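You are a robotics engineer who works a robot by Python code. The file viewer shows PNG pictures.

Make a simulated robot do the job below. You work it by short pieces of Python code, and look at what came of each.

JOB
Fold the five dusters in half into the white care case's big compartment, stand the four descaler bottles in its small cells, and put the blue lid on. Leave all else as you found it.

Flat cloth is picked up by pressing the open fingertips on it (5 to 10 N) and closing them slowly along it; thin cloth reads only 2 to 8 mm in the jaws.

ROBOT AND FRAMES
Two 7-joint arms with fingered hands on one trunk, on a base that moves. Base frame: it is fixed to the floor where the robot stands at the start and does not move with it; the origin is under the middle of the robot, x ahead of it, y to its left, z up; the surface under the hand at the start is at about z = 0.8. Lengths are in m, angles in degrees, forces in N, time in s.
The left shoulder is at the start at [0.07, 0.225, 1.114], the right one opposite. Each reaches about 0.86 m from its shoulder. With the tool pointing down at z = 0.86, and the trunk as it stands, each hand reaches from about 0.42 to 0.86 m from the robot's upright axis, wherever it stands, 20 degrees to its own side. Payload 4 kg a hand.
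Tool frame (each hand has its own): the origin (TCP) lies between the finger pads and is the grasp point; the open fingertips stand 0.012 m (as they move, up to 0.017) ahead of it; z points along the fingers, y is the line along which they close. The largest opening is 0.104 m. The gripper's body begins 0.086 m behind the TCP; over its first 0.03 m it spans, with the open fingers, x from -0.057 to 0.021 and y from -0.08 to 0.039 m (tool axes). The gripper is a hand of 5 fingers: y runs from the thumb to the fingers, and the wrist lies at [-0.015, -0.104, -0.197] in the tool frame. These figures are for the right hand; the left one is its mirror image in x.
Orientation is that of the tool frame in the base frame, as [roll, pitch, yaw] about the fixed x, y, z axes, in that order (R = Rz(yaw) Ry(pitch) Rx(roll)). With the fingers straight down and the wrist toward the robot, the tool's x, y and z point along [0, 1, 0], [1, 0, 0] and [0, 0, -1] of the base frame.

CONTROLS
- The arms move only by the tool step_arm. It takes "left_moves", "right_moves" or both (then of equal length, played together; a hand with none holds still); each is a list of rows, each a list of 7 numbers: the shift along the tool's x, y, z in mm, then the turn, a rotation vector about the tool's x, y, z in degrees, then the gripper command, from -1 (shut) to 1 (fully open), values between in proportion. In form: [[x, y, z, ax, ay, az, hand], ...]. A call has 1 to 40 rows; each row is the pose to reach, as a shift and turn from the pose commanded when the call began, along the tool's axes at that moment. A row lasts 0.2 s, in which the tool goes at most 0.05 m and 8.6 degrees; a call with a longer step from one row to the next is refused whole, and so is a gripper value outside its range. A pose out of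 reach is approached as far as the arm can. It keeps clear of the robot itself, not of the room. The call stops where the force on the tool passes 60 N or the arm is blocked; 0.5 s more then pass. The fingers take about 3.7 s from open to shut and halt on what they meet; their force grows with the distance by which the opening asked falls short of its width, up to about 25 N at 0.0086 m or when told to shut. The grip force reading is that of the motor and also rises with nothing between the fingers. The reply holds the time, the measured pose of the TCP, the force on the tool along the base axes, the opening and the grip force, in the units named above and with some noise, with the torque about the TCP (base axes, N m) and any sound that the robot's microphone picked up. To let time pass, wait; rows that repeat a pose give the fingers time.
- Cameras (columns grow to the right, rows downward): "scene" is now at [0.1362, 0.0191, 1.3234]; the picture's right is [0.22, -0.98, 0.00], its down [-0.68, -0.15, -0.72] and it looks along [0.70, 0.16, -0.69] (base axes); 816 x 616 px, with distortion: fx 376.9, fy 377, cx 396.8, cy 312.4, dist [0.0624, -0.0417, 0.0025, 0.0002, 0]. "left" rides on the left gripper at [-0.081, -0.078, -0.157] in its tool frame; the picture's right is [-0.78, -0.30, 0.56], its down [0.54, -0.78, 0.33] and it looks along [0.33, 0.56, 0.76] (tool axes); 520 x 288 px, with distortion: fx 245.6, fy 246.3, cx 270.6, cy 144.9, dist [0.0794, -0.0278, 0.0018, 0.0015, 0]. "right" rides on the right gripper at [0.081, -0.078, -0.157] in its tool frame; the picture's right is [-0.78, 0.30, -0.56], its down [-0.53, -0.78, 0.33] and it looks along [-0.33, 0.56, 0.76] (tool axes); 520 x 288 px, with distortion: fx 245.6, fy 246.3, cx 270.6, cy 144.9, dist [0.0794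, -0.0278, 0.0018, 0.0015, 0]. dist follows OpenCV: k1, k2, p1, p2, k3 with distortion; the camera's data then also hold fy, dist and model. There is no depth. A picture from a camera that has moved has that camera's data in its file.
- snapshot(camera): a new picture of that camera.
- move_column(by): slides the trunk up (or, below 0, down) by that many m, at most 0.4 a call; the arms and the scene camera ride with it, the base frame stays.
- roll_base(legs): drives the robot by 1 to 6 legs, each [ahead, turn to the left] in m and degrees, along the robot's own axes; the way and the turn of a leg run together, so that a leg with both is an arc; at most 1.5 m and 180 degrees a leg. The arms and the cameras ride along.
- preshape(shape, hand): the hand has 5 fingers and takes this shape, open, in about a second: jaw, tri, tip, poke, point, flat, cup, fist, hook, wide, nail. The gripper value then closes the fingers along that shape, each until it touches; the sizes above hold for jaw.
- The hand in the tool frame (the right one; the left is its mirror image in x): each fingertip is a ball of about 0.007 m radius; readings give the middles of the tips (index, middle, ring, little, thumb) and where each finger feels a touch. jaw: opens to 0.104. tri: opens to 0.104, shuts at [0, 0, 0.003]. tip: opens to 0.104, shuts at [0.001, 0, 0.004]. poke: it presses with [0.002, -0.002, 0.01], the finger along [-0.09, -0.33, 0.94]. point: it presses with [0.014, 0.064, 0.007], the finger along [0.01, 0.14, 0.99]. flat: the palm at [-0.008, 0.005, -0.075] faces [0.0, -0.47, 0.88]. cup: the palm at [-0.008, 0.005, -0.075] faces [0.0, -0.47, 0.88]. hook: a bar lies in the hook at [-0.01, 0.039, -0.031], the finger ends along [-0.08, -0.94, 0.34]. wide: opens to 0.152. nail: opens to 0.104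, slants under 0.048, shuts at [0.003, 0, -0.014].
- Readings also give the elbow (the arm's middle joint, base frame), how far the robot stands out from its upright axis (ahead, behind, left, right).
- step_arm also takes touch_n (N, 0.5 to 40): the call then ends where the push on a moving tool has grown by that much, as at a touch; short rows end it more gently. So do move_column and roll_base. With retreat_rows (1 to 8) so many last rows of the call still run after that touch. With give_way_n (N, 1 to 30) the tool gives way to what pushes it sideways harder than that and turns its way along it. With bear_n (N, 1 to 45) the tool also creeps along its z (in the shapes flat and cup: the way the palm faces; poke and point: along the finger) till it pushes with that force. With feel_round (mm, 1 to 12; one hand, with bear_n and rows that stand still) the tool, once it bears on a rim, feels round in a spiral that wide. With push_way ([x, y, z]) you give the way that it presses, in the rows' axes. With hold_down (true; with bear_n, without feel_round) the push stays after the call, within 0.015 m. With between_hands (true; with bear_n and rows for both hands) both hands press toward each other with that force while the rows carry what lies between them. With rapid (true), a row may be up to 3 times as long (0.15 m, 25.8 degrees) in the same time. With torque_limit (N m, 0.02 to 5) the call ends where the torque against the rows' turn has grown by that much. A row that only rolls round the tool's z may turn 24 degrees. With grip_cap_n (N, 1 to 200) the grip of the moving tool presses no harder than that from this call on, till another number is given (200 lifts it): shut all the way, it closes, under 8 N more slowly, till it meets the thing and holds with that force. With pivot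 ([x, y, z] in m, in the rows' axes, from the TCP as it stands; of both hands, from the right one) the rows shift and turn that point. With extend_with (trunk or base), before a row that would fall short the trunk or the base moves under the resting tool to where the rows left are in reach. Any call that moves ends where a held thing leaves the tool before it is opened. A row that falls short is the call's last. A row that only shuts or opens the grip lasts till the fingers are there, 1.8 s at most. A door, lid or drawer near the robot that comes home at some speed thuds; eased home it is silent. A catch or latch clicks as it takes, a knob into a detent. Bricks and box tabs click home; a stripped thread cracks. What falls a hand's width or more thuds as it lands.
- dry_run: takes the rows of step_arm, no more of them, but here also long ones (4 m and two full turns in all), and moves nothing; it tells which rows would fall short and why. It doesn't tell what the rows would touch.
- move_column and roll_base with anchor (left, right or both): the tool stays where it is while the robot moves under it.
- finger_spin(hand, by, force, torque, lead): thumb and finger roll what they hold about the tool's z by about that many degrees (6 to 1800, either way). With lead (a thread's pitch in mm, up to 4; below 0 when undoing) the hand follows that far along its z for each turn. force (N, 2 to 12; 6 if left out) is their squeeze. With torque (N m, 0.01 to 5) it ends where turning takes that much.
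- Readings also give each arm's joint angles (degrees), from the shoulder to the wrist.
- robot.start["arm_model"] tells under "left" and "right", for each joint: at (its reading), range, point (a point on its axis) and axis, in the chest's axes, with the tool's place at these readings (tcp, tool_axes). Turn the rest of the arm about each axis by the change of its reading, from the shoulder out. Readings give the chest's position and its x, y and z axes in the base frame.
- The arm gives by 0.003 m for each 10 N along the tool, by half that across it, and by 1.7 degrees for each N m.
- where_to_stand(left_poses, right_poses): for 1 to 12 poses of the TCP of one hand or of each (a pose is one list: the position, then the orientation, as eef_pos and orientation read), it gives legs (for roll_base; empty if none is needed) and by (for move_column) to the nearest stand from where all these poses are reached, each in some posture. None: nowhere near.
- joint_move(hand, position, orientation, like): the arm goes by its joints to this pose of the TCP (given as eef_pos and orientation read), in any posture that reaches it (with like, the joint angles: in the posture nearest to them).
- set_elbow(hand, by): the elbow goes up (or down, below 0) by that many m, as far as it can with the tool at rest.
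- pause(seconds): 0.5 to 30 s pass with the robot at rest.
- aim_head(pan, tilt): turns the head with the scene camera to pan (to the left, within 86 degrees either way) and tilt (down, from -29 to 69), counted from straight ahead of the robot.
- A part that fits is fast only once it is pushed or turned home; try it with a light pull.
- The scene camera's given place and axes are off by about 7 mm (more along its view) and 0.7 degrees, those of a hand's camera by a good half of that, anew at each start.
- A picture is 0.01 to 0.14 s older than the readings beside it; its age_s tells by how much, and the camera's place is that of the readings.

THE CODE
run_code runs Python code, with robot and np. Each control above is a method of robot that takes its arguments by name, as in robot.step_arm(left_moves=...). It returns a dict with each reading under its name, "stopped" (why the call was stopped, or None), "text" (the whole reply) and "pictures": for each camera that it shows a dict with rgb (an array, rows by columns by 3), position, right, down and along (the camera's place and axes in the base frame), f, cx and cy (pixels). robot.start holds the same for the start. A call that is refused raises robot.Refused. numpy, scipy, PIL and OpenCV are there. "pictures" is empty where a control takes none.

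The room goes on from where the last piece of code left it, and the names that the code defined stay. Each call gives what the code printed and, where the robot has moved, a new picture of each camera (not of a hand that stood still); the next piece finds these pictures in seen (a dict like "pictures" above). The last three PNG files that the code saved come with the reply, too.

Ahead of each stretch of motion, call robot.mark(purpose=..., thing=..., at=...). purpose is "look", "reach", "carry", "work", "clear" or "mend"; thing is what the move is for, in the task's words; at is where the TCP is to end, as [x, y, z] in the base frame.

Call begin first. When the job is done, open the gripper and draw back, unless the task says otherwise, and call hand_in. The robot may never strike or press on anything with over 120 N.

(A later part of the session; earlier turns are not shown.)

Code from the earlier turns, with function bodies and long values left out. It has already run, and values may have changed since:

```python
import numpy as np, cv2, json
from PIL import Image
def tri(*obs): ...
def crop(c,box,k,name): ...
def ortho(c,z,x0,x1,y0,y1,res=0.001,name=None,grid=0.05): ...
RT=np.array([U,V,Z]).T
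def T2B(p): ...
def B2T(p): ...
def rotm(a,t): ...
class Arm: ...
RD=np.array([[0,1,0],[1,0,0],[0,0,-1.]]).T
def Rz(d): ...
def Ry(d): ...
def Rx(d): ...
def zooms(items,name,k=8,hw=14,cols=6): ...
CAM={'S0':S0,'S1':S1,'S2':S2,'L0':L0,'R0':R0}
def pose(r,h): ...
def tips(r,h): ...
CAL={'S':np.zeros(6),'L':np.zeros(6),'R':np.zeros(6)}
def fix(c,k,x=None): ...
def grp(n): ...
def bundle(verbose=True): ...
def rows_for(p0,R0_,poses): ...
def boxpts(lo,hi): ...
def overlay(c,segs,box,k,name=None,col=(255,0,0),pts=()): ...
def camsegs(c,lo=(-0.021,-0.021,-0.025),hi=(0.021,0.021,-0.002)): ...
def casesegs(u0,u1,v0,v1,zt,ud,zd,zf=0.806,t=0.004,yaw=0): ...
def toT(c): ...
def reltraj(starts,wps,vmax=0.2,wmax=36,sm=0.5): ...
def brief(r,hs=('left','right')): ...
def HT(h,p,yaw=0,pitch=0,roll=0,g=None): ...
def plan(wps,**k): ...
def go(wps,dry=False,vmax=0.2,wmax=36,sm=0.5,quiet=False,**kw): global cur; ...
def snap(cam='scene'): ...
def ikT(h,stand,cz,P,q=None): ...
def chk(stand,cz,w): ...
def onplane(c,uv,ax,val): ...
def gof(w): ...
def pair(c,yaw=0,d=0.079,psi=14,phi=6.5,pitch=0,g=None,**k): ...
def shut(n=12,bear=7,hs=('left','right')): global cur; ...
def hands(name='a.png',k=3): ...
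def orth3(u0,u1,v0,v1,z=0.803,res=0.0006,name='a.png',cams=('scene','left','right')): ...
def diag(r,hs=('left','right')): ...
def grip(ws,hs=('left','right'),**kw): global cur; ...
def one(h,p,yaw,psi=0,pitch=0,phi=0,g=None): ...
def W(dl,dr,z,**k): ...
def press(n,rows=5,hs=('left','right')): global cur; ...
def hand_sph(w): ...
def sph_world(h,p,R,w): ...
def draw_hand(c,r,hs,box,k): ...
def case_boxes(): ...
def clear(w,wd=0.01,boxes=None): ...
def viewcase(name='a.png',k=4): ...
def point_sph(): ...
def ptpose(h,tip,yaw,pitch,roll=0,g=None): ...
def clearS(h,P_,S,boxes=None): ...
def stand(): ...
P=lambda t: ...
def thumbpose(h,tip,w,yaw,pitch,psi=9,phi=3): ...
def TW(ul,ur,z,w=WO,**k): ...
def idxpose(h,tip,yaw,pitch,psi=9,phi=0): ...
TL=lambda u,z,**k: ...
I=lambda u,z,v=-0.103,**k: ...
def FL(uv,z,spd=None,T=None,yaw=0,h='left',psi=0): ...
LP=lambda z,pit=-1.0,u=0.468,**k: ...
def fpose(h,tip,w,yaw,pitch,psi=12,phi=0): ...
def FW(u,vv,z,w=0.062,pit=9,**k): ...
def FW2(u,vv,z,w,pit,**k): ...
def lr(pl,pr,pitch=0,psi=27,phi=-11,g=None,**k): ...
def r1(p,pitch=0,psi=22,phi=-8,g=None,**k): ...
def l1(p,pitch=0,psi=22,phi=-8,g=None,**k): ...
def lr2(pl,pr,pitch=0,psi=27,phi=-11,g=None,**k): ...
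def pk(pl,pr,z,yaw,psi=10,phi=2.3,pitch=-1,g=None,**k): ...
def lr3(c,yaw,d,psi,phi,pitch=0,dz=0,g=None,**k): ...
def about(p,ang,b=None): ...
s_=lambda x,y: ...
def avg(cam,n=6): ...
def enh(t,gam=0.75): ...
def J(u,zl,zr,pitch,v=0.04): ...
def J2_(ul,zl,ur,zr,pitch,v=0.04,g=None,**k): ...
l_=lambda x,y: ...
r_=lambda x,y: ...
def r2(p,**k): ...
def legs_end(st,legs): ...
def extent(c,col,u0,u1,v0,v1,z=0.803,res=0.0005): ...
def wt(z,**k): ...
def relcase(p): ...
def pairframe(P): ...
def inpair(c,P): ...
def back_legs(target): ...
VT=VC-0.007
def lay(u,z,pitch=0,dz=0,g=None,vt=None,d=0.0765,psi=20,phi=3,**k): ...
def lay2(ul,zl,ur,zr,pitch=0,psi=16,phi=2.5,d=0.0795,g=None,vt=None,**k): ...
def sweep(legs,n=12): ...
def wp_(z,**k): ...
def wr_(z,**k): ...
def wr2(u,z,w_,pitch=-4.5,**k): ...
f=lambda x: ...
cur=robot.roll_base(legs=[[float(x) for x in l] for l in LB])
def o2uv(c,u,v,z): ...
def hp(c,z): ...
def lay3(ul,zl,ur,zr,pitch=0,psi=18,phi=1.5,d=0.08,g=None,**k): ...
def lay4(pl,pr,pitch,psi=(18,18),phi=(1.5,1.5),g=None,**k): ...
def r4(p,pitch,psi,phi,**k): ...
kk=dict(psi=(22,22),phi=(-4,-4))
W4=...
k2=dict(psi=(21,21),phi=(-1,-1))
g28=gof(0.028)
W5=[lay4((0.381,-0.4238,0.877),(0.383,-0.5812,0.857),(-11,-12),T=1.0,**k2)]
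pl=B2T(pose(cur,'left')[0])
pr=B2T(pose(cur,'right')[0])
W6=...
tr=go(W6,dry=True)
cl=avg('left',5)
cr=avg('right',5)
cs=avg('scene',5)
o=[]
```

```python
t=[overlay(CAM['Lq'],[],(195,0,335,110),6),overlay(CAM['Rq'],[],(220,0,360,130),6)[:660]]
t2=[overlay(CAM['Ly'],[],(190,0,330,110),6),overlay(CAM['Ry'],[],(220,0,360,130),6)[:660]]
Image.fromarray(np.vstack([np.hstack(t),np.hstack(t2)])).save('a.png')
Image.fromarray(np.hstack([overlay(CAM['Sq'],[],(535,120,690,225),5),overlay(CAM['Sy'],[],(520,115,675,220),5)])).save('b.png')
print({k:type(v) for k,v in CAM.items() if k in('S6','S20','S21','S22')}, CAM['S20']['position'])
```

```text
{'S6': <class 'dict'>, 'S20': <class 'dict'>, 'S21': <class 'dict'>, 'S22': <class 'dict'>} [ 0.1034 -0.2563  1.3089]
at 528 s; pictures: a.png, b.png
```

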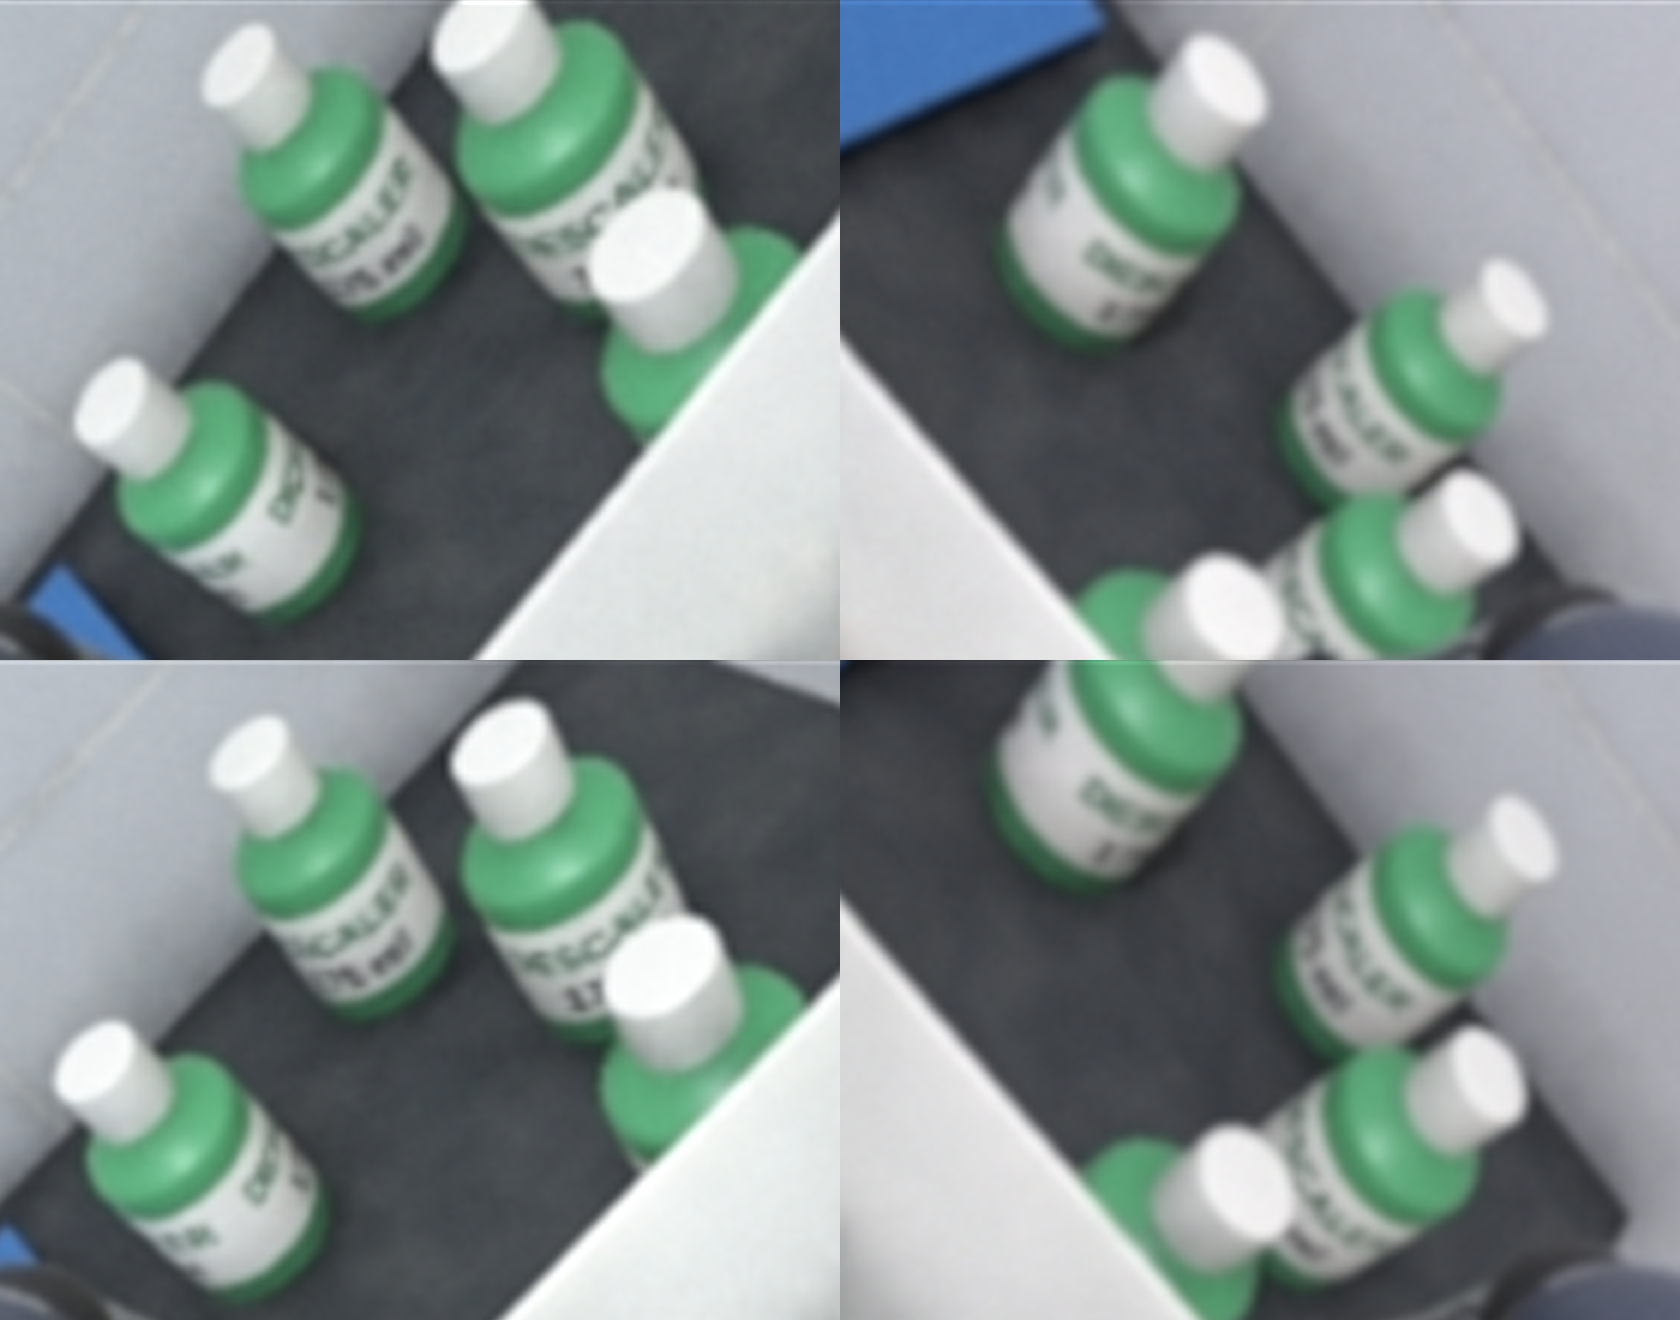

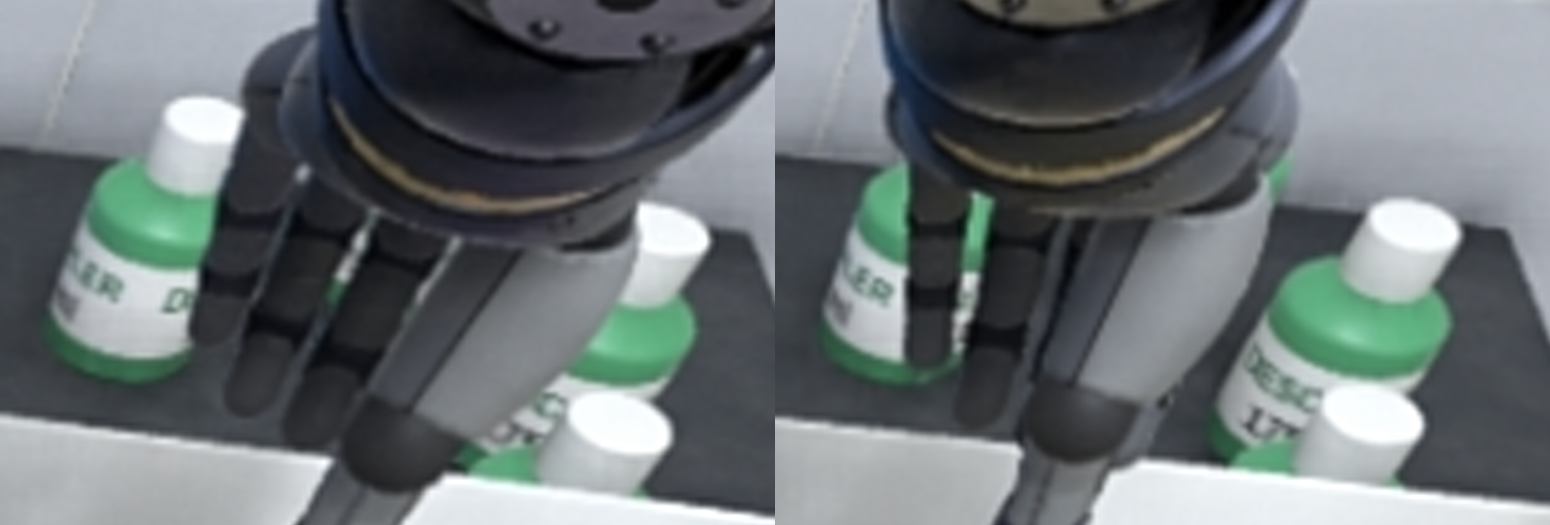

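```python
def uvp(box0,k,p,off=(0,0)): return (box0[0]+(p[0]-off[0])/k,box0[1]+(p[1]-off[1])/k)
Lq=lambda p:(CAM['Lq'],uvp((195,0),6,p));Rq=lambda p:(CAM['Rq'],uvp((220,0),6,p,(840,0)))
Ly=lambda p:(CAM['Ly'],uvp((190,0),6,p,(0,660)));Ry_=lambda p:(CAM['Ry'],uvp((220,0),6,p,(840,660)))
Sq=lambda p:(CAM['Sq'],uvp((535,120),5,p));Sy=lambda p:(CAM['Sy'],uvp((520,115),5,p,(775,0)))
obs={'A':[Lq((110,402)),Rq((1226,80)),Ly((96,1063)),Sq((205,120))],
     'B':[Lq((238,67)),Rq((1514,300)),Ly((249,753)),Ry_((1525,836))],
     'C':[Rq((1480,517)),Ly((498,743)),Ry_((1488,1073)),Sy((1415,229)),Sq((665,235))],
     'D':[Lq((647,245)),Rq((1232,607)),Ly((665,966)),Ry_((1243,1182)),Sq((620,425)),Sy((1372,420))]}
BT={}
for k,o in obs.items():
    p,e=tri(*o);BT[k]=p;print(k,np.round(p,4),e)
def circ(c,r,z,n=24): 
    a=np.linspace(0,2*np.pi,n+1);P=np.c_[c[0]+r*np.cos(a),c[1]+r*np.sin(a),np.full(n+1,z)];return [(P[i],P[i+1]) for i in range(n)]
def bot(c,H=0.905,rc=0.0135,hc=0.024,r=0.026,hs=0.869,z0=0.80):
    return circ(c,rc,H)+circ(c,rc,H-hc)+circ(c,r,hs)+circ(c,r,z0)
Hh=np.mean([p[2] for p in BT.values()]);print(Hh)
segs=sum([bot(p,H=Hh) for p in BT.values()],[])
t=[overlay(CAM['Lq'],segs,(195,0,335,110),6),overlay(CAM['Rq'],segs,(220,0,360,130),6)[:660]]
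t2=[overlay(CAM['Ly'],segs,(190,0,330,110),6),overlay(CAM['Sy'],segs,(520,115,688,247),5)[:660]]
Image.fromarray(np.vstack([np.hstack(t),np.hstack(t2)])).save('a.png')
```

```text
A [ 0.778  -0.4499  0.8972] [0.0019, 0.0028, 0.0011, 0.0005]
B [ 0.8501 -0.5637  0.8928] [0.0021, 0.0027, 0.0015, 0.001]
C [ 0.7343 -0.6048  0.8998] [0.0011, 0.0033, 0.0001, 0.0007, 0.0015]
D [ 0.6168 -0.5714  0.8998] [0.0017, 0.0008, 0.0011, 0.0003, 0.0006, 0.0016]
0.8973865787679484
at 528 s; pictures: a.png
```

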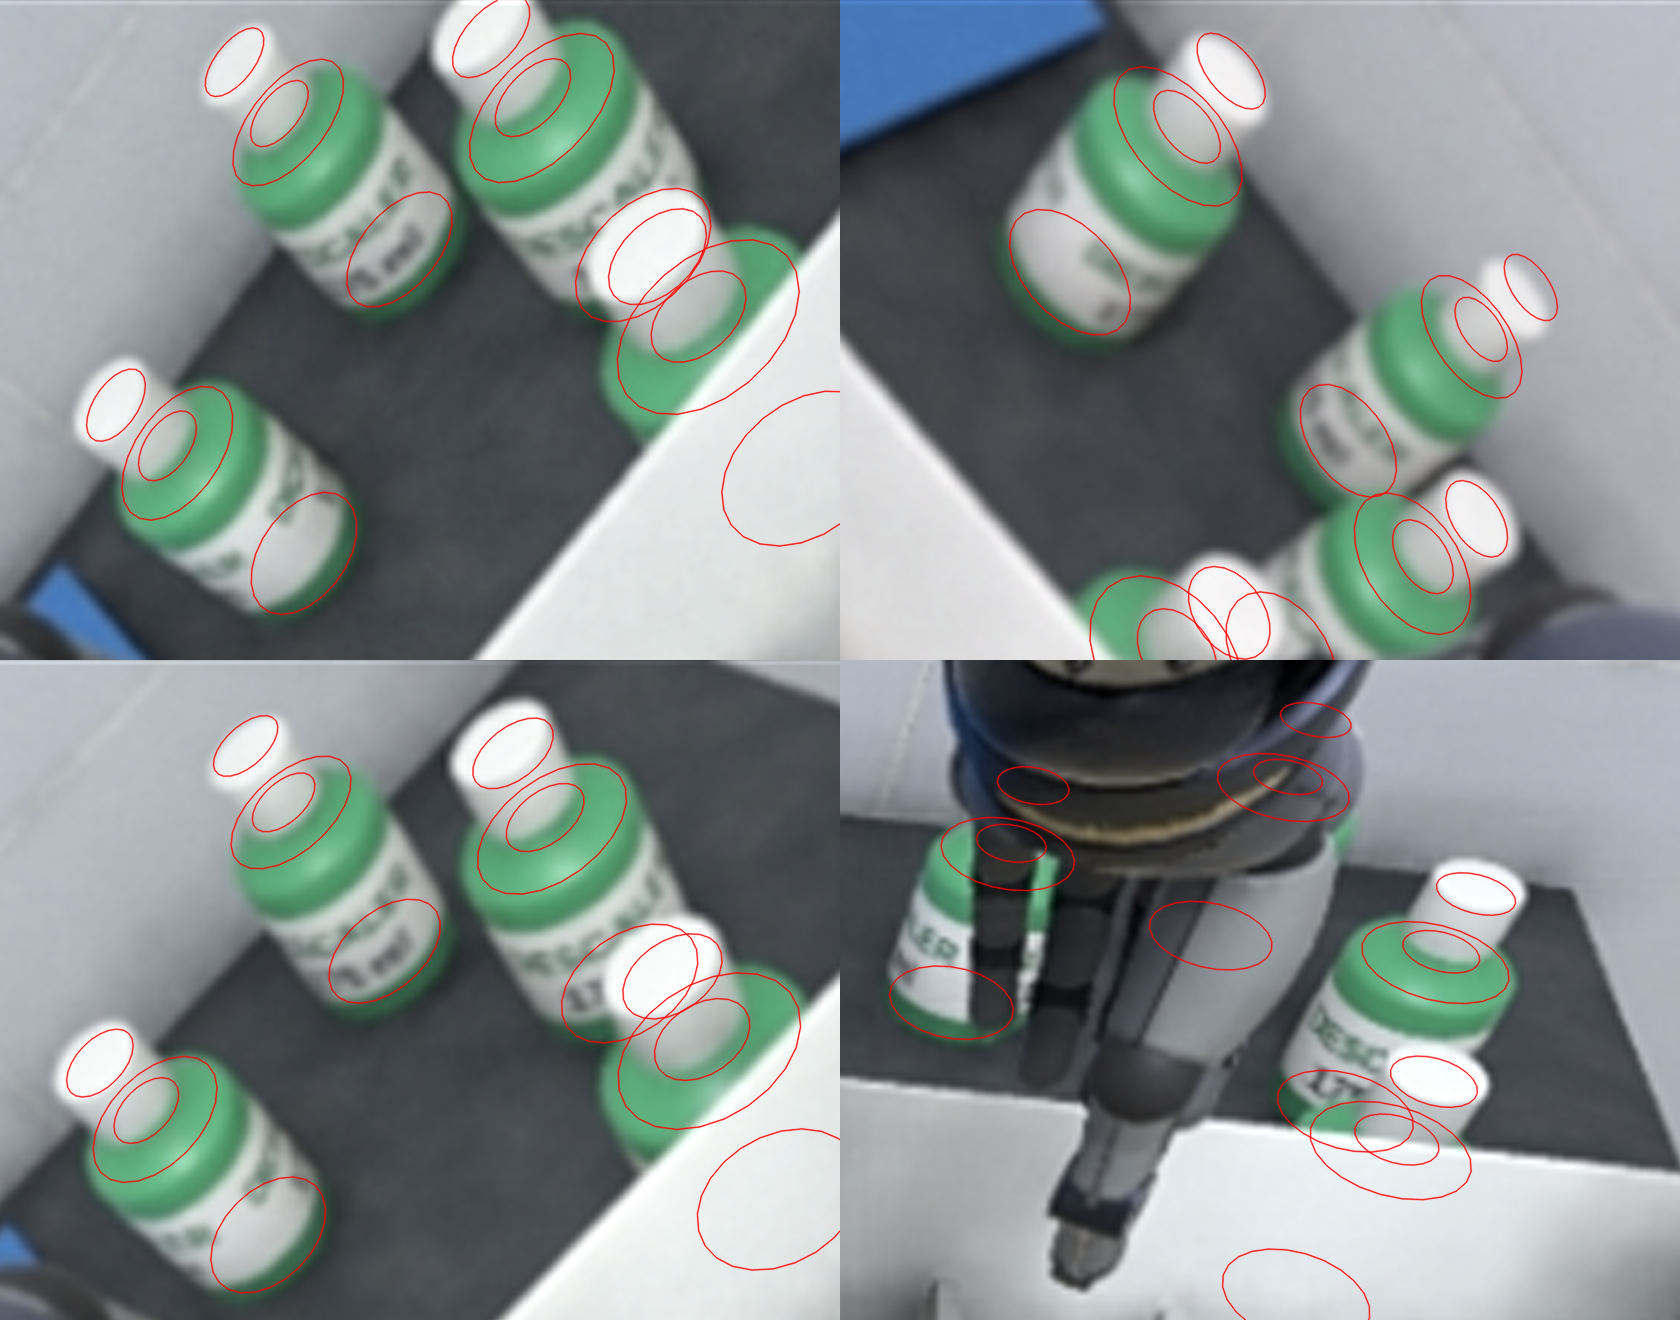

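```python
segs=sum([bot(p,H=0.90,rc=0.0158,hc=0.025,r=0.0285,hs=0.864) for p in BT.values()],[])
t=[overlay(CAM['Lq'],segs,(195,0,335,110),6),overlay(CAM['Rq'],segs,(220,0,360,130),6)[:660]]
t2=[overlay(CAM['Ly'],segs,(190,0,330,110),6),overlay(CAM['Sy'],segs,(520,115,688,247),5)[:660]]
Image.fromarray(np.vstack([np.hstack(t),np.hstack(t2)])).save('a.png')
def cellsegs(u0=0.486,u1=0.551,zt=0.838,vs=(-0.433,-0.506,-0.579),t=0.002,zd=0.868):
    s=[];P=lambda *a:np.array(a)
    for v in vs:
        for dv in(-t,t): s.append((P(u0,v+dv,zt),P(u1,v+dv,zt)))
    for u in(0.482,u0): s.append((P(u,-0.36,zd),P(u,-0.652,zd)))
    s.append((P(u1,-0.36,0.804),P(u1,-0.652,0.804)))
    for u in(u1,0.555): s.append((P(u,-0.356,0.917),P(u,-0.656,0.917)))
    for v in(-0.36,-0.652): s+= [(P(u1,v,0.804),P(u1,v,0.917)),(P(u0,v,0.804),P(u1,v,0.804)),(P(0.311,v,0.917),P(u1,v,0.917))]
    return s
Image.fromarray(np.hstack([overlay(CAM['Lq'],cellsegs(),(220,0,450,230),4),overlay(CAM['Rq'],cellsegs(),(80,0,310,230),4)])).save('b.png')
```

```text
at 528 s; pictures: a.png, b.png
```

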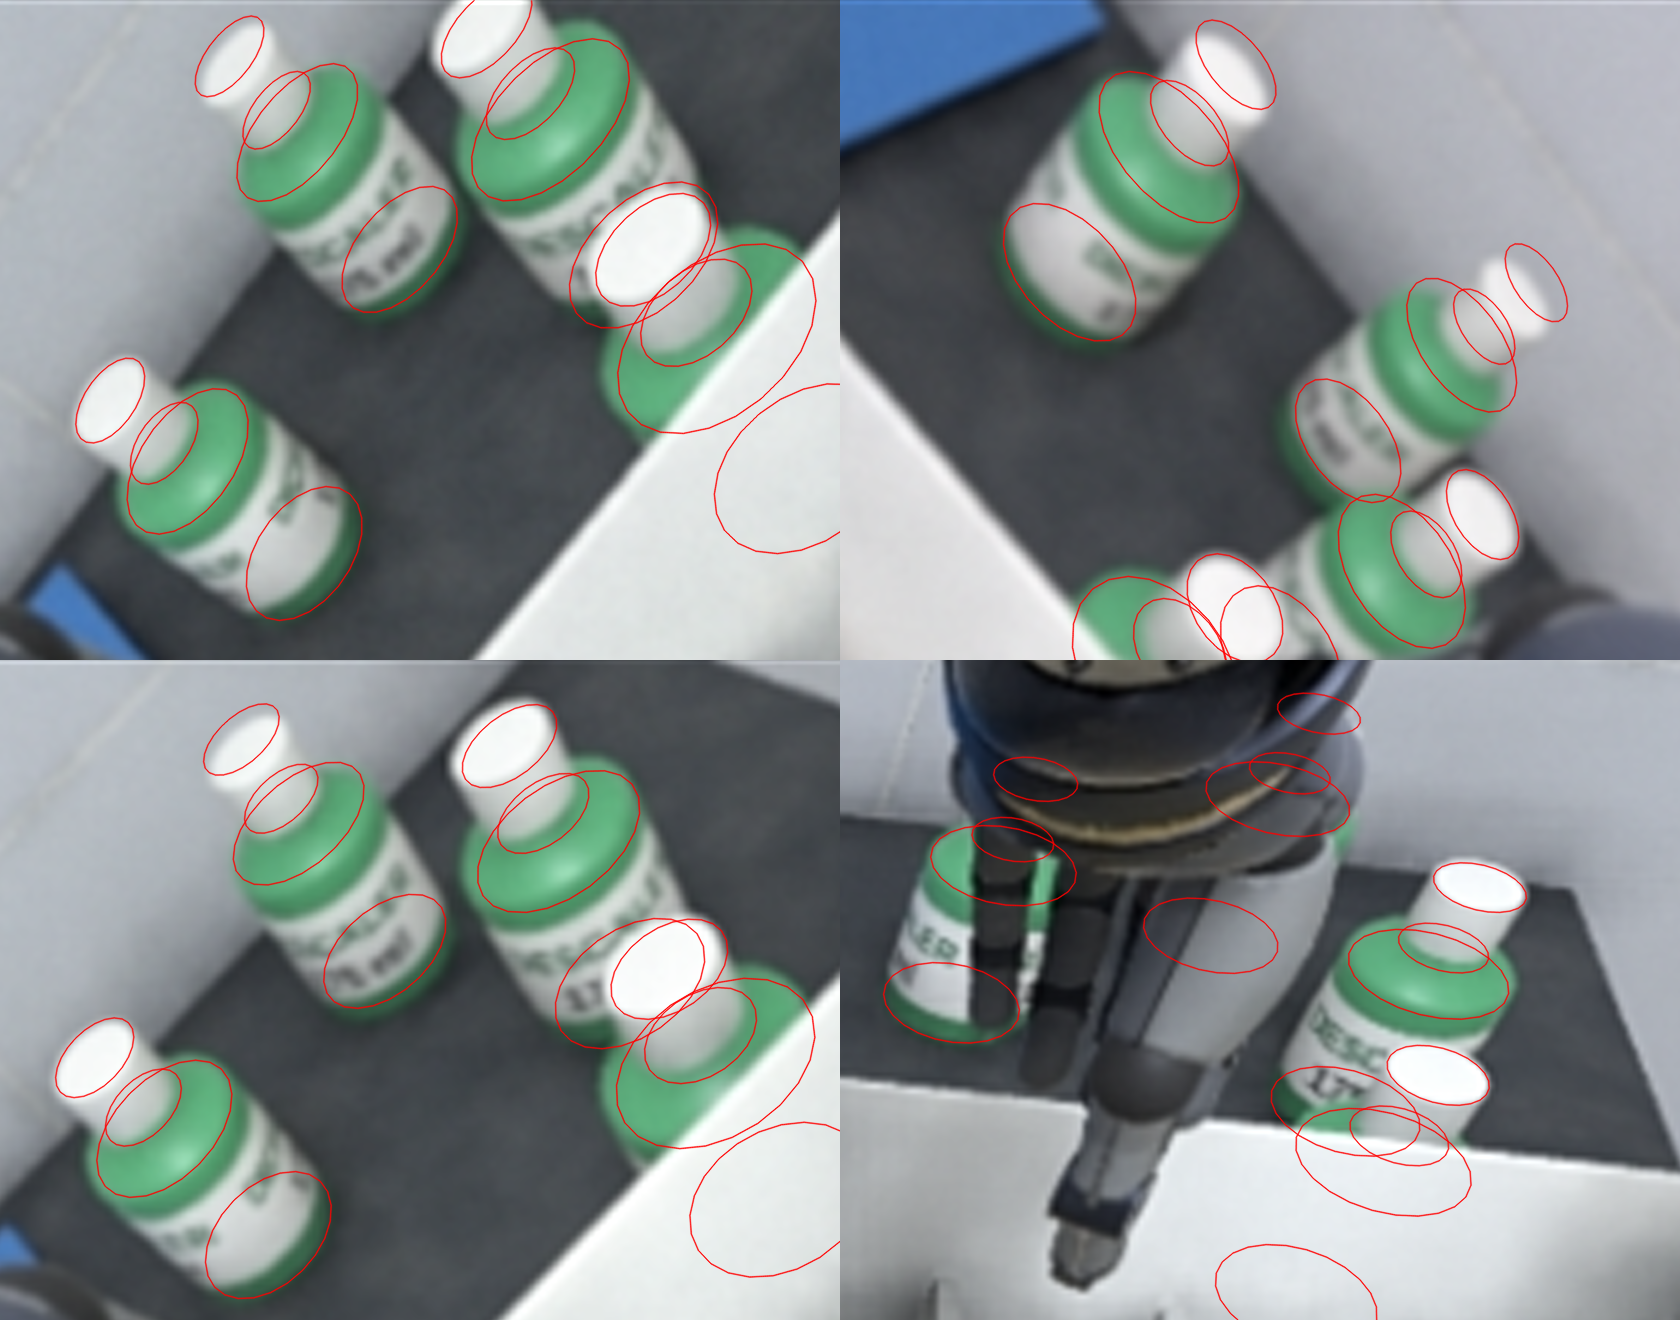

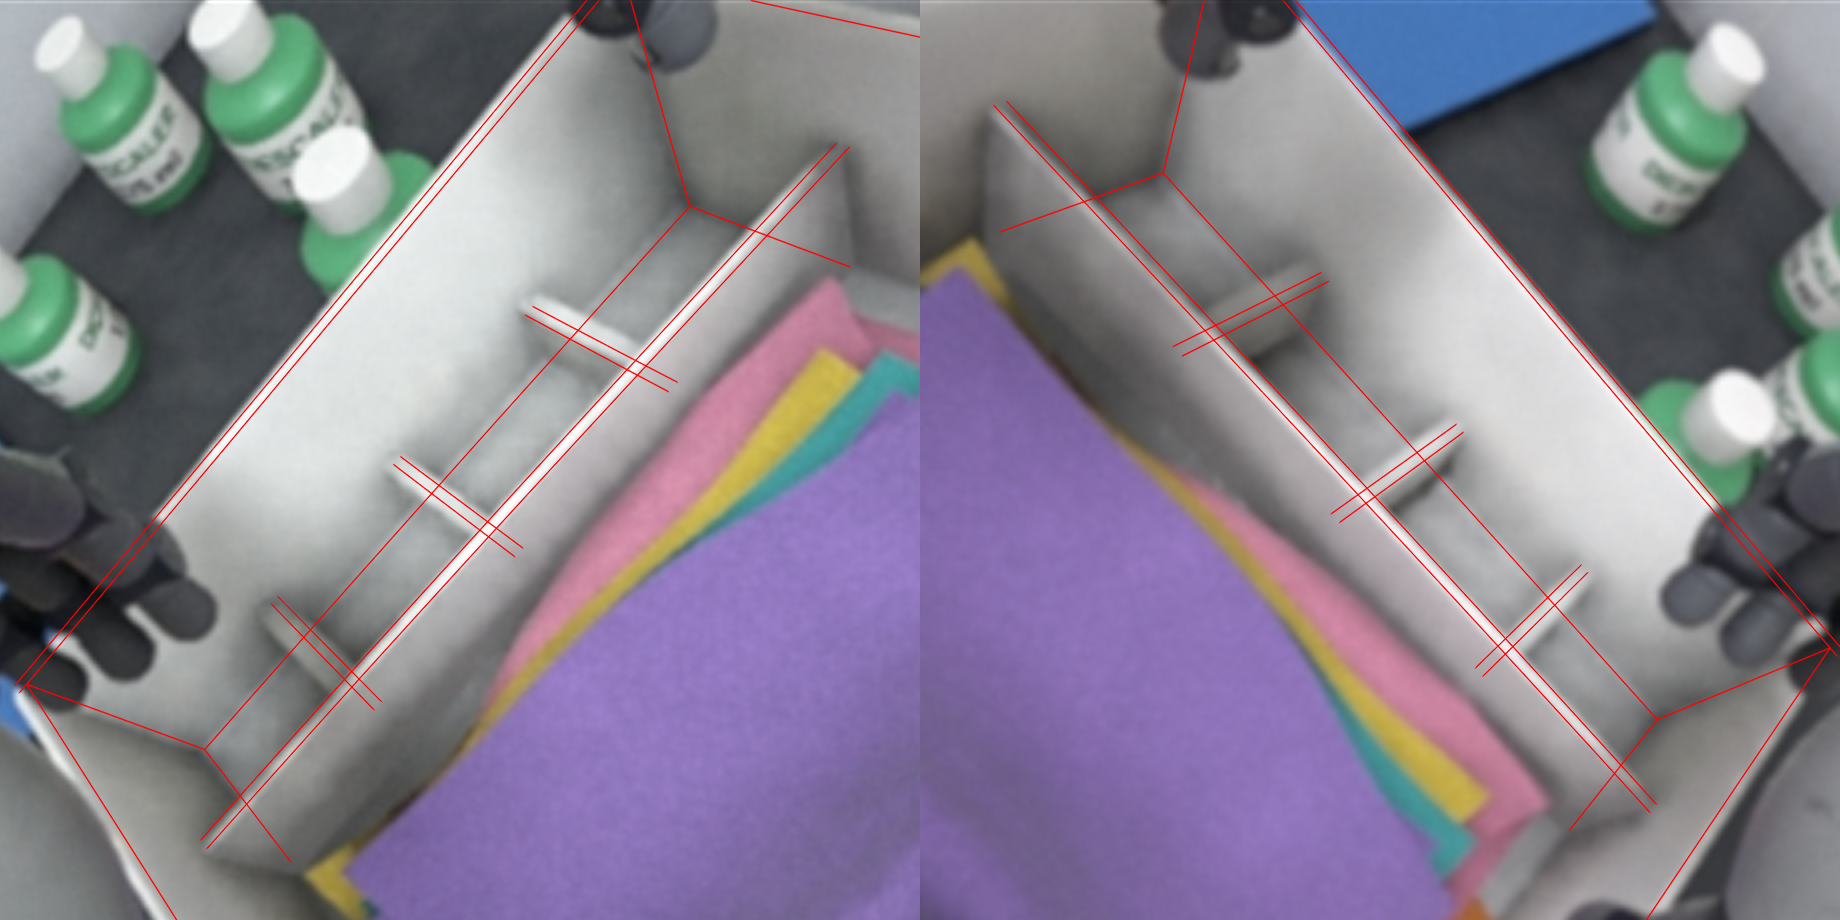

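```python
def hs2(w,nf=2):
    S=hand_sph(w);keep=np.ones(len(S),bool)
    for f in range(nf,4): keep[f*12+3:(f+1)*12]=False   # other fingers: only their roots
    return S[keep]
CELLV=[-0.3945,-0.4688,-0.5432,-0.6175];CU=0.519
def boxes2():
    b=case_boxes();b['far']=((0.552,-0.656,0.8),(0.556,-0.356,0.917));return b
def grasp(h,cap,yaw,phi,pitch=0,x0=-0.002,dz=-0.007):
    """cap=(u,v,ztop); contact centre 7 mm under the cap's top"""
    sg=1 if h=='left' else -1
    R=RT@Rz(yaw)@Ry(pitch)@RD@Ry(-sg*phi);xx=x0*(-1 if h=='left' else 1)
    return T2B(np.array(cap)+[0,0,dz])-R@np.array([xx,0,0.0035]),R
def clr(h,P,w,nf=2,caps=(),boxes=None):
    S=hs2(w,nf).copy()
    if h=='left':S[:,0]*=-1
    X=B2T(P[0]+S[:,:3]@P[1].T);out={}
    for n,(lo,hi) in (boxes or boxes2()).items():
        out[n]=(np.linalg.norm(np.maximum(np.maximum(np.array(lo)-X,X-np.array(hi)),0),axis=1)-S[:,3]).min()
    for i,c in enumerate(caps):
        rr=np.linalg.norm(X[:,:2]-c[:2],axis=1)
        d1=np.hypot(np.maximum(rr-0.016,0),np.maximum(X[:,2]-c[2],0));d2=np.hypot(np.maximum(rr-0.031,0),np.maximum(X[:,2]-(c[2]-0.028),0))
        out['b%d'%i]=(np.minimum(d1,d2)-S[:,3]).min()
    return out
for nf,x0 in((2,-0.002),(1,0.003)):
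  for ci in (0,1,3):
    print('nf',nf,'cell',ci)
    caps=[np.array([CU,v,0.904]) for j,v in enumerate(CELLV) if j!=ci and ci!=0 and ci!=3]
    for phi in(-45,-30,-15,0,15,30,45):
        best=max((min(clr('right',grasp('right',(CU,CELLV[ci],0.904),y,phi,x0=x0),0.037,nf,caps).values()),y) for y in range(-90,121,5))
        print('   phi',phi,'clear %.1f mm yaw %d'%(best[0]*1000,best[1]),end=';')
    print()
```

```text
nf 2 cell 0
   phi -45 clear -7.1 mm yaw 120;   phi -30 clear -9.0 mm yaw 60;   phi -15 clear -9.0 mm yaw 65;   phi 0 clear -9.0 mm yaw 115;   phi 15 clear -6.3 mm yaw -50;   phi 30 clear -3.0 mm yaw -50;   phi 45 clear 0.4 mm yaw -50;
nf 2 cell 1
   phi -45 clear 11.4 mm yaw 90;   phi -30 clear 11.2 mm yaw 90;   phi -15 clear 11.4 mm yaw 115;   phi 0 clear 11.2 mm yaw 90;   phi 15 clear 11.1 mm yaw -90;   phi 30 clear 11.0 mm yaw -90;   phi 45 clear 11.1 mm yaw -90;
nf 2 cell 3
   phi -45 clear 0.9 mm yaw 50;   phi -30 clear -2.3 mm yaw 50;   phi -15 clear -4.7 mm yaw 55;   phi 0 clear -7.3 mm yaw 55;   phi 15 clear -8.9 mm yaw 120;   phi 30 clear -6.7 mm yaw 120;   phi 45 clear -9.0 mm yaw 15;
nf 1 cell 0
   phi -45 clear -2.2 mm yaw 120;   phi -30 clear -3.2 mm yaw 120;   phi -15 clear -5.5 mm yaw 120;   phi 0 clear -5.1 mm yaw 40;   phi 15 clear -2.6 mm yaw -50;   phi 30 clear 0.3 mm yaw -50;   phi 45 clear 3.0 mm yaw -50;
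nf 1 cell 1
   phi -45 clear 11.2 mm yaw 90;   phi -30 clear 11.6 mm yaw 110;   phi -15 clear 12.9 mm yaw 105;   phi 0 clear 12.5 mm yaw 70;   phi 15 clear 12.9 mm yaw -80;   phi 30 clear 12.7 mm yaw -75;   phi 45 clear 11.4 mm yaw -90;
nf 1 cell 3
   phi -45 clear 3.2 mm yaw 45;   phi -30 clear 0.8 mm yaw 40;   phi -15 clear -1.4 mm yaw 40;   phi 0 clear -4.6 mm yaw 40;   phi 15 clear -5.0 mm yaw -45;   phi 30 clear -6.3 mm yaw -40;   phi 45 clear -7.2 mm yaw -30;
at 528 s; pictures: none, as the robot has not moved
```

```python
for y in (40,50,60,70,80,90):
    caps=[np.array([CU,v,0.904]) for j,v in enumerate(CELLV) if j!=1]
    print(y,[round(min(clr('right',grasp('right',(CU,CELLV[1],0.904),y,phi),0.04,nf,caps).values())*1000,1) for nf in(2,4) for phi in(0,-15,-30)])
BP={k:np.array([*p[:2],0.90]) for k,p in BT.items()}
tests=[('B y45',dict(right=grasp('right',BP['B'],45,0))),('B y70',dict(right=grasp('right',BP['B'],70,0))),('B y50 -40',dict(right=grasp('right',BP['B'],50,-40))),('B y20 -40',dict(right=grasp('right',BP['B'],20,-40))),
 ('D y70',dict(right=grasp('right',BP['D'],70,0))),('c1',dict(right=grasp('right',(CU,CELLV[1],0.904),75,0))),('c2 hi',dict(right=grasp('right',(CU,CELLV[2],1.03),75,0))),
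 ('c3',dict(right=grasp('right',(CU,CELLV[3],0.904),50,-40))),('c3 hi',dict(right=grasp('right',(CU,CELLV[3],1.03),50,-40))),
 ('A L',dict(left=grasp('left',BP['A'],-45,-40))),('c0 L',dict(left=grasp('left',(CU,CELLV[0],0.904),-50,-40))),('c0 L hi',dict(left=grasp('left',(CU,CELLV[0],1.03),-50,-40)))]
for st in ((0.062,-0.323,-17),(0.062,-0.305,-5),(0.063,-0.285,8)):
    for n,w in tests: print(n.ljust(10),end=' ');chk(st,1.114,w)
```

```text
40 [np.float64(-9.5), np.float64(-9.5), np.float64(-7.8), np.float64(-9.5), np.float64(-9.5), np.float64(-8.5)]
50 [np.float64(-9.1), np.float64(-6.2), np.float64(-3.0), np.float64(-9.1), np.float64(-8.0), np.float64(-8.5)]
60 [np.float64(-5.2), np.float64(-1.0), np.float64(2.6), np.float64(-8.0), np.float64(-9.0), np.float64(-7.6)]
70 [np.float64(0.6), np.float64(4.9), np.float64(4.6), np.float64(-9.0), np.float64(-8.9), np.float64(-4.2)]
80 [np.float64(7.1), np.float64(8.0), np.float64(7.6), np.float64(-9.1), np.float64(-3.9), np.float64(-0.6)]
90 [np.float64(10.2), np.float64(10.2), np.float64(10.2), np.float64(-2.9), np.float64(-5.3), np.float64(3.6)]
B y45      (0.062, -0.323, -17) 1.114  r e0.059 a7.7 q[ 87  -7 -82   8 110 -57 -55] elb[ 0.39 -0.6   1.1 ]
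B y70      (0.062, -0.323, -17) 1.114  r e0.085 a11.7 q[ 87  -6 -78   7 114 -68 -79] elb[ 0.39 -0.6   1.1 ]
B y50 -40  (0.062, -0.323, -17) 1.114  r e0.000 a0.0 q[ 80  -4 -70  27  63 -38 -50] elb[ 0.38 -0.61  1.06]
B y20 -40  (0.062, -0.323, -17) 1.114  r e0.012 a1.3 q[ 84 -15 -89  16  46 -45  -1] elb[ 0.39 -0.55  1.08]
D y70      (0.062, -0.323, -17) 1.114  r e0.000 a0.0 q[ 73  27 -63  71  97 -77 -48] elb[ 0.3  -0.77  1.03]
c1         (0.062, -0.323, -17) 1.114  r e0.000 a0.0 q[ 70  30 -67 100  92 -72 -28] elb[ 0.29 -0.78  1.02]
c2 hi      (0.062, -0.323, -17) 1.114  r e0.000 a0.0 q[ 87  37 -67  95 110 -81 -33] elb[ 0.27 -0.82  1.11]
c3         (0.062, -0.323, -17) 1.114  r e0.000 a0.0 q[ 53  52 -59 130  36 -65  -7] elb[ 0.16 -0.85  0.99]
c3 hi      (0.062, -0.323, -17) 1.114  r e0.000 a0.0 q[ 79  53 -63 129  58 -73  -6] elb[ 0.19 -0.86  1.08]
A L        (0.062, -0.323, -17) 1.114  l e0.000 a0.0 q[ 77  13 -79  72  25 -76  20] elb[ 0.51 -0.17  1.04]
c0 L       (0.062, -0.323, -17) 1.114  l e0.000 a0.0 q[ 107   14 -116  128   46  -93   74] elb[ 0.51 -0.16  1.2 ]
c0 L hi    (0.062, -0.323, -17) 1.114  l e0.000 a0.0 q[ 127   18 -107  128   67  -88   63] elb[ 0.47 -0.12  1.3 ]
B y45      (0.062, -0.305, -5) 1.114  r e0.028 a3.8 q[ 83   8 -41  12  71 -66 -55] elb[ 0.44 -0.6   1.09]
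B y70      (0.062, -0.305, -5) 1.114  r e0.055 a7.8 q[ 87   9 -68   8 105 -74 -81] elb[ 0.44 -0.6   1.1 ]
B y50 -40  (0.062, -0.305, -5) 1.114  r e0.000 a0.0 q[ 71  22 -60  56  48 -47 -37] elb[ 0.4  -0.67  1.02]
B y20 -40  (0.062, -0.305, -5) 1.114  r e0.000 a0.0 q[ 75  11 -67  46  24 -60   2] elb[ 0.43 -0.61  1.04]
D y70      (0.062, -0.305, -5) 1.114  r e0.000 a0.0 q[ 66  47 -56  84  98 -77 -45] elb[ 0.31 -0.78  1.03]
c1         (0.062, -0.305, -5) 1.114  r e0.000 a0.0 q[ 62  49 -57 111  92 -72 -25] elb[ 0.3  -0.79  1.02]
c2 hi      (0.062, -0.305, -5) 1.114  r e0.000 a0.0 q[ 82  58 -60 105 112 -82 -31] elb[ 0.28 -0.82  1.1 ]
c3         (0.062, -0.305, -5) 1.114  r e0.000 a0.0 q[ 37  75 -45 138  37 -58  -1] elb[ 0.16 -0.85  1.04]
c3 hi      (0.062, -0.305, -5) 1.114  r e0.000 a0.0 q[ 64  74 -44 137  62 -72  -7] elb[ 0.19 -0.86  1.08]
A L        (0.062, -0.305, -5) 1.114  l e0.000 a0.0 q[ 80 -11 -84  47  30 -65  15] elb[ 0.46 -0.19  1.06]
c0 L       (0.062, -0.305, -5) 1.114  l e0.000 a0.0 q[ 101    2 -109  116   43  -90   63] elb[ 0.47 -0.13  1.17]
c0 L hi    (0.062, -0.305, -5) 1.114  l e0.000 a0.0 q[ 122    4 -102  115   65  -84   57] elb[ 0.43 -0.11  1.29]
B y45      (0.063, -0.285, 8) 1.114  r e0.000 a0.0 q[ 82  26 -40  15  73 -72 -57] elb[ 0.48 -0.59  1.09]
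B y70      (0.063, -0.285, 8) 1.114  r e0.028 a4.0 q[ 83  26 -41  12  80 -82 -81] elb[ 0.48 -0.59  1.09]
B y50 -40  (0.063, -0.285, 8) 1.114  r e0.000 a0.0 q[ 61  45 -50  74  48 -51 -32] elb[ 0.41 -0.69  1.01]
B y20 -40  (0.063, -0.285, 8) 1.114  r e0.000 a0.0 q[ 68  37 -60  69  24 -68   5] elb[ 0.44 -0.64  1.02]
D y70      (0.063, -0.285, 8) 1.114  r e0.000 a0.0 q[ 45  68 -35  94 102 -76 -46] elb[ 0.31 -0.78  1.03]
c1         (0.063, -0.285, 8) 1.114  r e0.000 a0.0 q[ 38  70 -33 121  96 -70 -26] elb[ 0.29 -0.79  1.03]
c2 hi      (0.063, -0.285, 8) 1.114  r e0.000 a0.0 q[ 56  80 -32 113 115 -84 -32] elb[ 0.28 -0.81  1.09]
c3         (0.063, -0.285, 8) 1.114  r e0.022 a1.1 q[ 37 108 -60 140  25 -34  23] elb[ 0.16 -0.82  1.19]
c3 hi      (0.063, -0.285, 8) 1.114  r e0.014 a1.0 q[ 55 113 -44 140  74 -46  -8] elb[ 0.12 -0.82  1.19]
A L        (0.063, -0.285, 8) 1.114  l e0.106 a4.9 q[  87  -19 -103   42   46  -54   20] elb[ 0.42 -0.13  1.09]
c0 L       (0.063, -0.285, 8) 1.114  l e0.000 a0.0 q[  90  -12 -100  103   36  -90   48] elb[ 0.43 -0.09  1.11]
c0 L hi    (0.063, -0.285, 8) 1.114  l e0.000 a0.0 q[117 -10 -96 102  61 -81  48] elb[ 0.4  -0.09  1.26]
at 528 s; pictures: none, as the robot has not moved
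```

```python
o=[]
for k in ('S0','S1','S2','S3','S4'):
    c=CAM[k];o.append(cv2.resize(c['rgb'],(544,411)));print(k,np.round(c['position'],2),np.round(c['along'],2))
o.append(np.zeros_like(o[0]))
Image.fromarray(np.vstack([np.hstack(o[:3]),np.hstack(o[3:])])).save('a.png')
print(legs_end(stand(),[[0.172,12]]))
```

```text
S0 [0.14 0.02 1.32] [ 0.7   0.16 -0.69]
S1 [ 0.11 -0.03  1.3 ] [ 0.43 -0.18 -0.88]
S2 [ 0.07 -0.09  1.33] [ 0.13 -0.75 -0.64]
S3 [0.08 0.08 1.32] [ 0.21  0.64 -0.74]
S4 [ 0.13 -0.02  1.31] [ 0.57 -0.14 -0.81]
(np.float64(0.058), np.float64(-0.302), -5.0)
at 528 s; pictures: a.png
```

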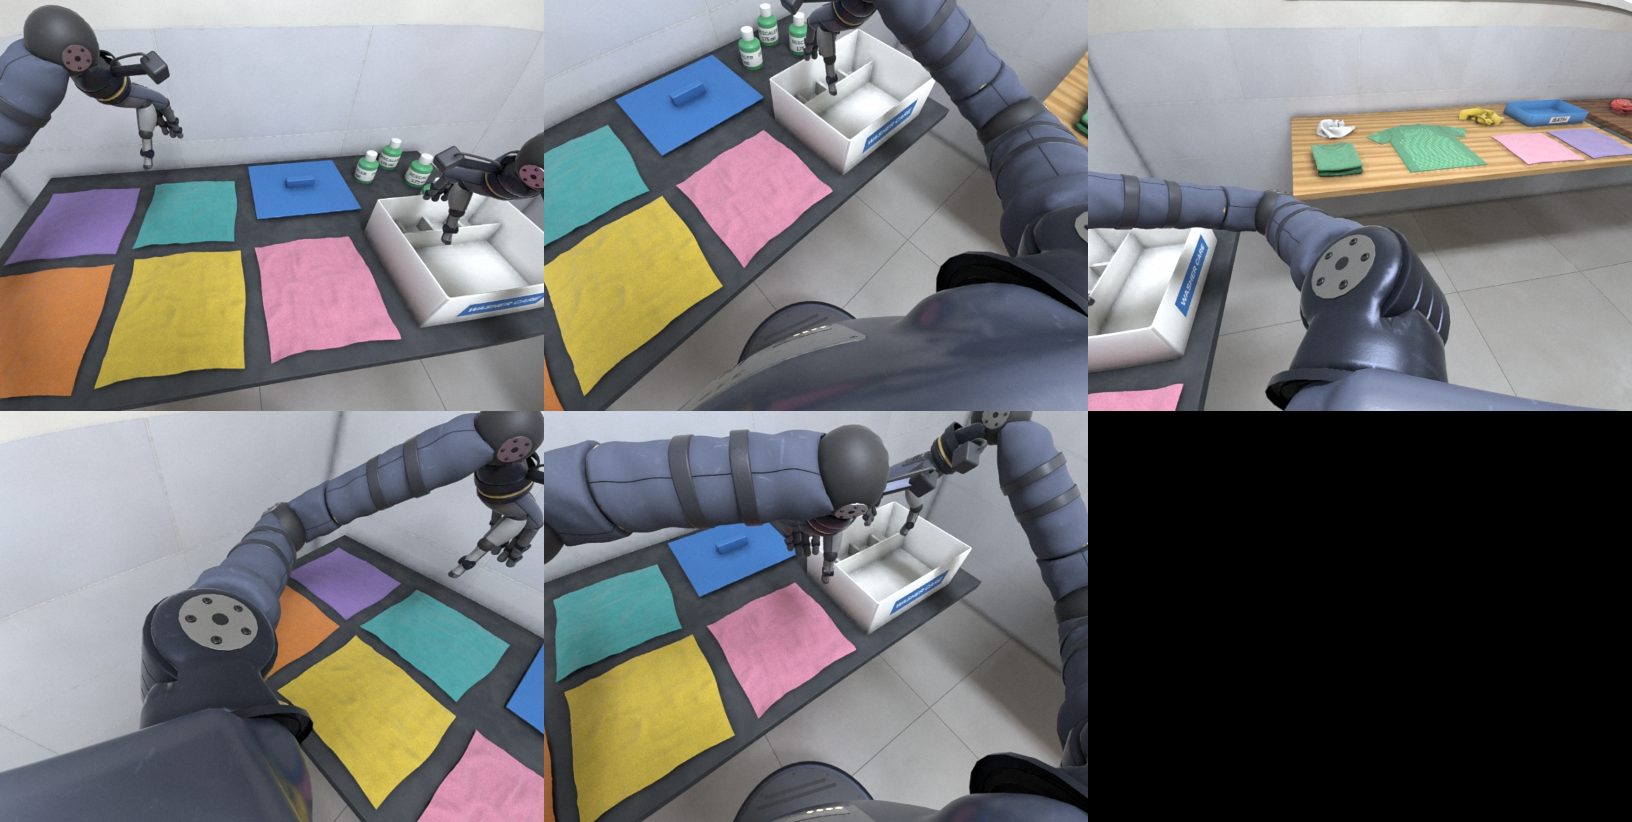

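```python
print(cur['text'])
print(BT,BP,CAL)
c=avg('scene')
Image.fromarray(c['rgb']).resize((1632,1232),Image.BICUBIC).save('a.png')
```

```text
t: 527.8
left_eef_pos: [0.5386, -0.2551, 0.9997]
left_orientation: [180.0, 0.0, 91.9]
left_force: [1.2, 0.8, -0.3]
left_moment: [-0.18, 0.13, -0.09]
left_grip_width: 0.0584
left_grasp_force: 0.1
left_shape: jaw
left_fingertips: [[-0.0055, 0.0367, 0.0036], [0.0117, 0.037, 0.0037], [0.0279, 0.0368, 0.0012], [0.0428, 0.0403, -0.0117], [0.0, -0.0381, 0.0035]]
left_joint angles: [103.3, 21.3, -90.8, 102.1, 66.4, -85.0, 81.1]
left_elbow: [0.35, 0.055, 1.186]
right_eef_pos: [0.6009, -0.4228, 0.9998]
right_orientation: [-180.0, 0.1, 127.7]
right_force: [-0.9, -0.7, -2.3]
right_moment: [0.46, -0.07, 0.09]
right_grip_width: 0.058
right_grasp_force: 0.0
right_shape: jaw
right_fingertips: [[0.0064, 0.0372, 0.0043], [-0.0108, 0.0373, 0.0034], [-0.0287, 0.0376, -0.0004], [-0.0431, 0.0388, -0.0128], [0.0002, -0.0379, 0.0035]]
right_joint angles: [79.6, 43.0, -60.2, 94.9, 75.2, -77.0, 13.0]
right_elbow: [0.334, -0.71, 1.078]
left joints allow a turn about the tool's z of: [160.0, -120.0]
right joints allow a turn about the tool's z of: [170.0, -100.0]
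trunk travel left (down, up): [-0.609, 0.331]
robot x, y, heading: [-0.0114, -0.2911, 3.0]
stands out: [0.68, 0.27, 0.38, 0.52]
chest position: [-0.0092, -0.2899, 1.1137]
chest axes: [[0.9987, 0.0517, -0.0002], [-0.0517, 0.9987, 0.0001], [0.0002, 0.0, 1.0]]
head pan, tilt: [29.9, 53.9]
{'A': array([ 0.778 , -0.4499,  0.8972]), 'B': array([ 0.8501, -0.5637,  0.8928]), 'C': array([ 0.7343, -0.6048,  0.8998]), 'D': array([ 0.6168, -0.5714,  0.8998])} {'A': array([ 0.778 , -0.4499,  0.9   ]), 'B': array([ 0.8501, -0.5637,  0.9   ]), 'C': array([ 0.7343, -0.6048,  0.9   ]), 'D': array([ 0.6168, -0.5714,  0.9   ])} {'S': array([-0.0022, -0.0021,  0.0125, -0.0021,  0.0097, -0.0026]), 'L': array([-0.0005, -0.0012, -0.0009,  0.0022,  0.0005, -0.0002]), 'R': array([ 0.0006, -0.0003, -0.0027, -0.0003, -0.0008, -0.0023])}
at 528 s; pictures: a.png
```

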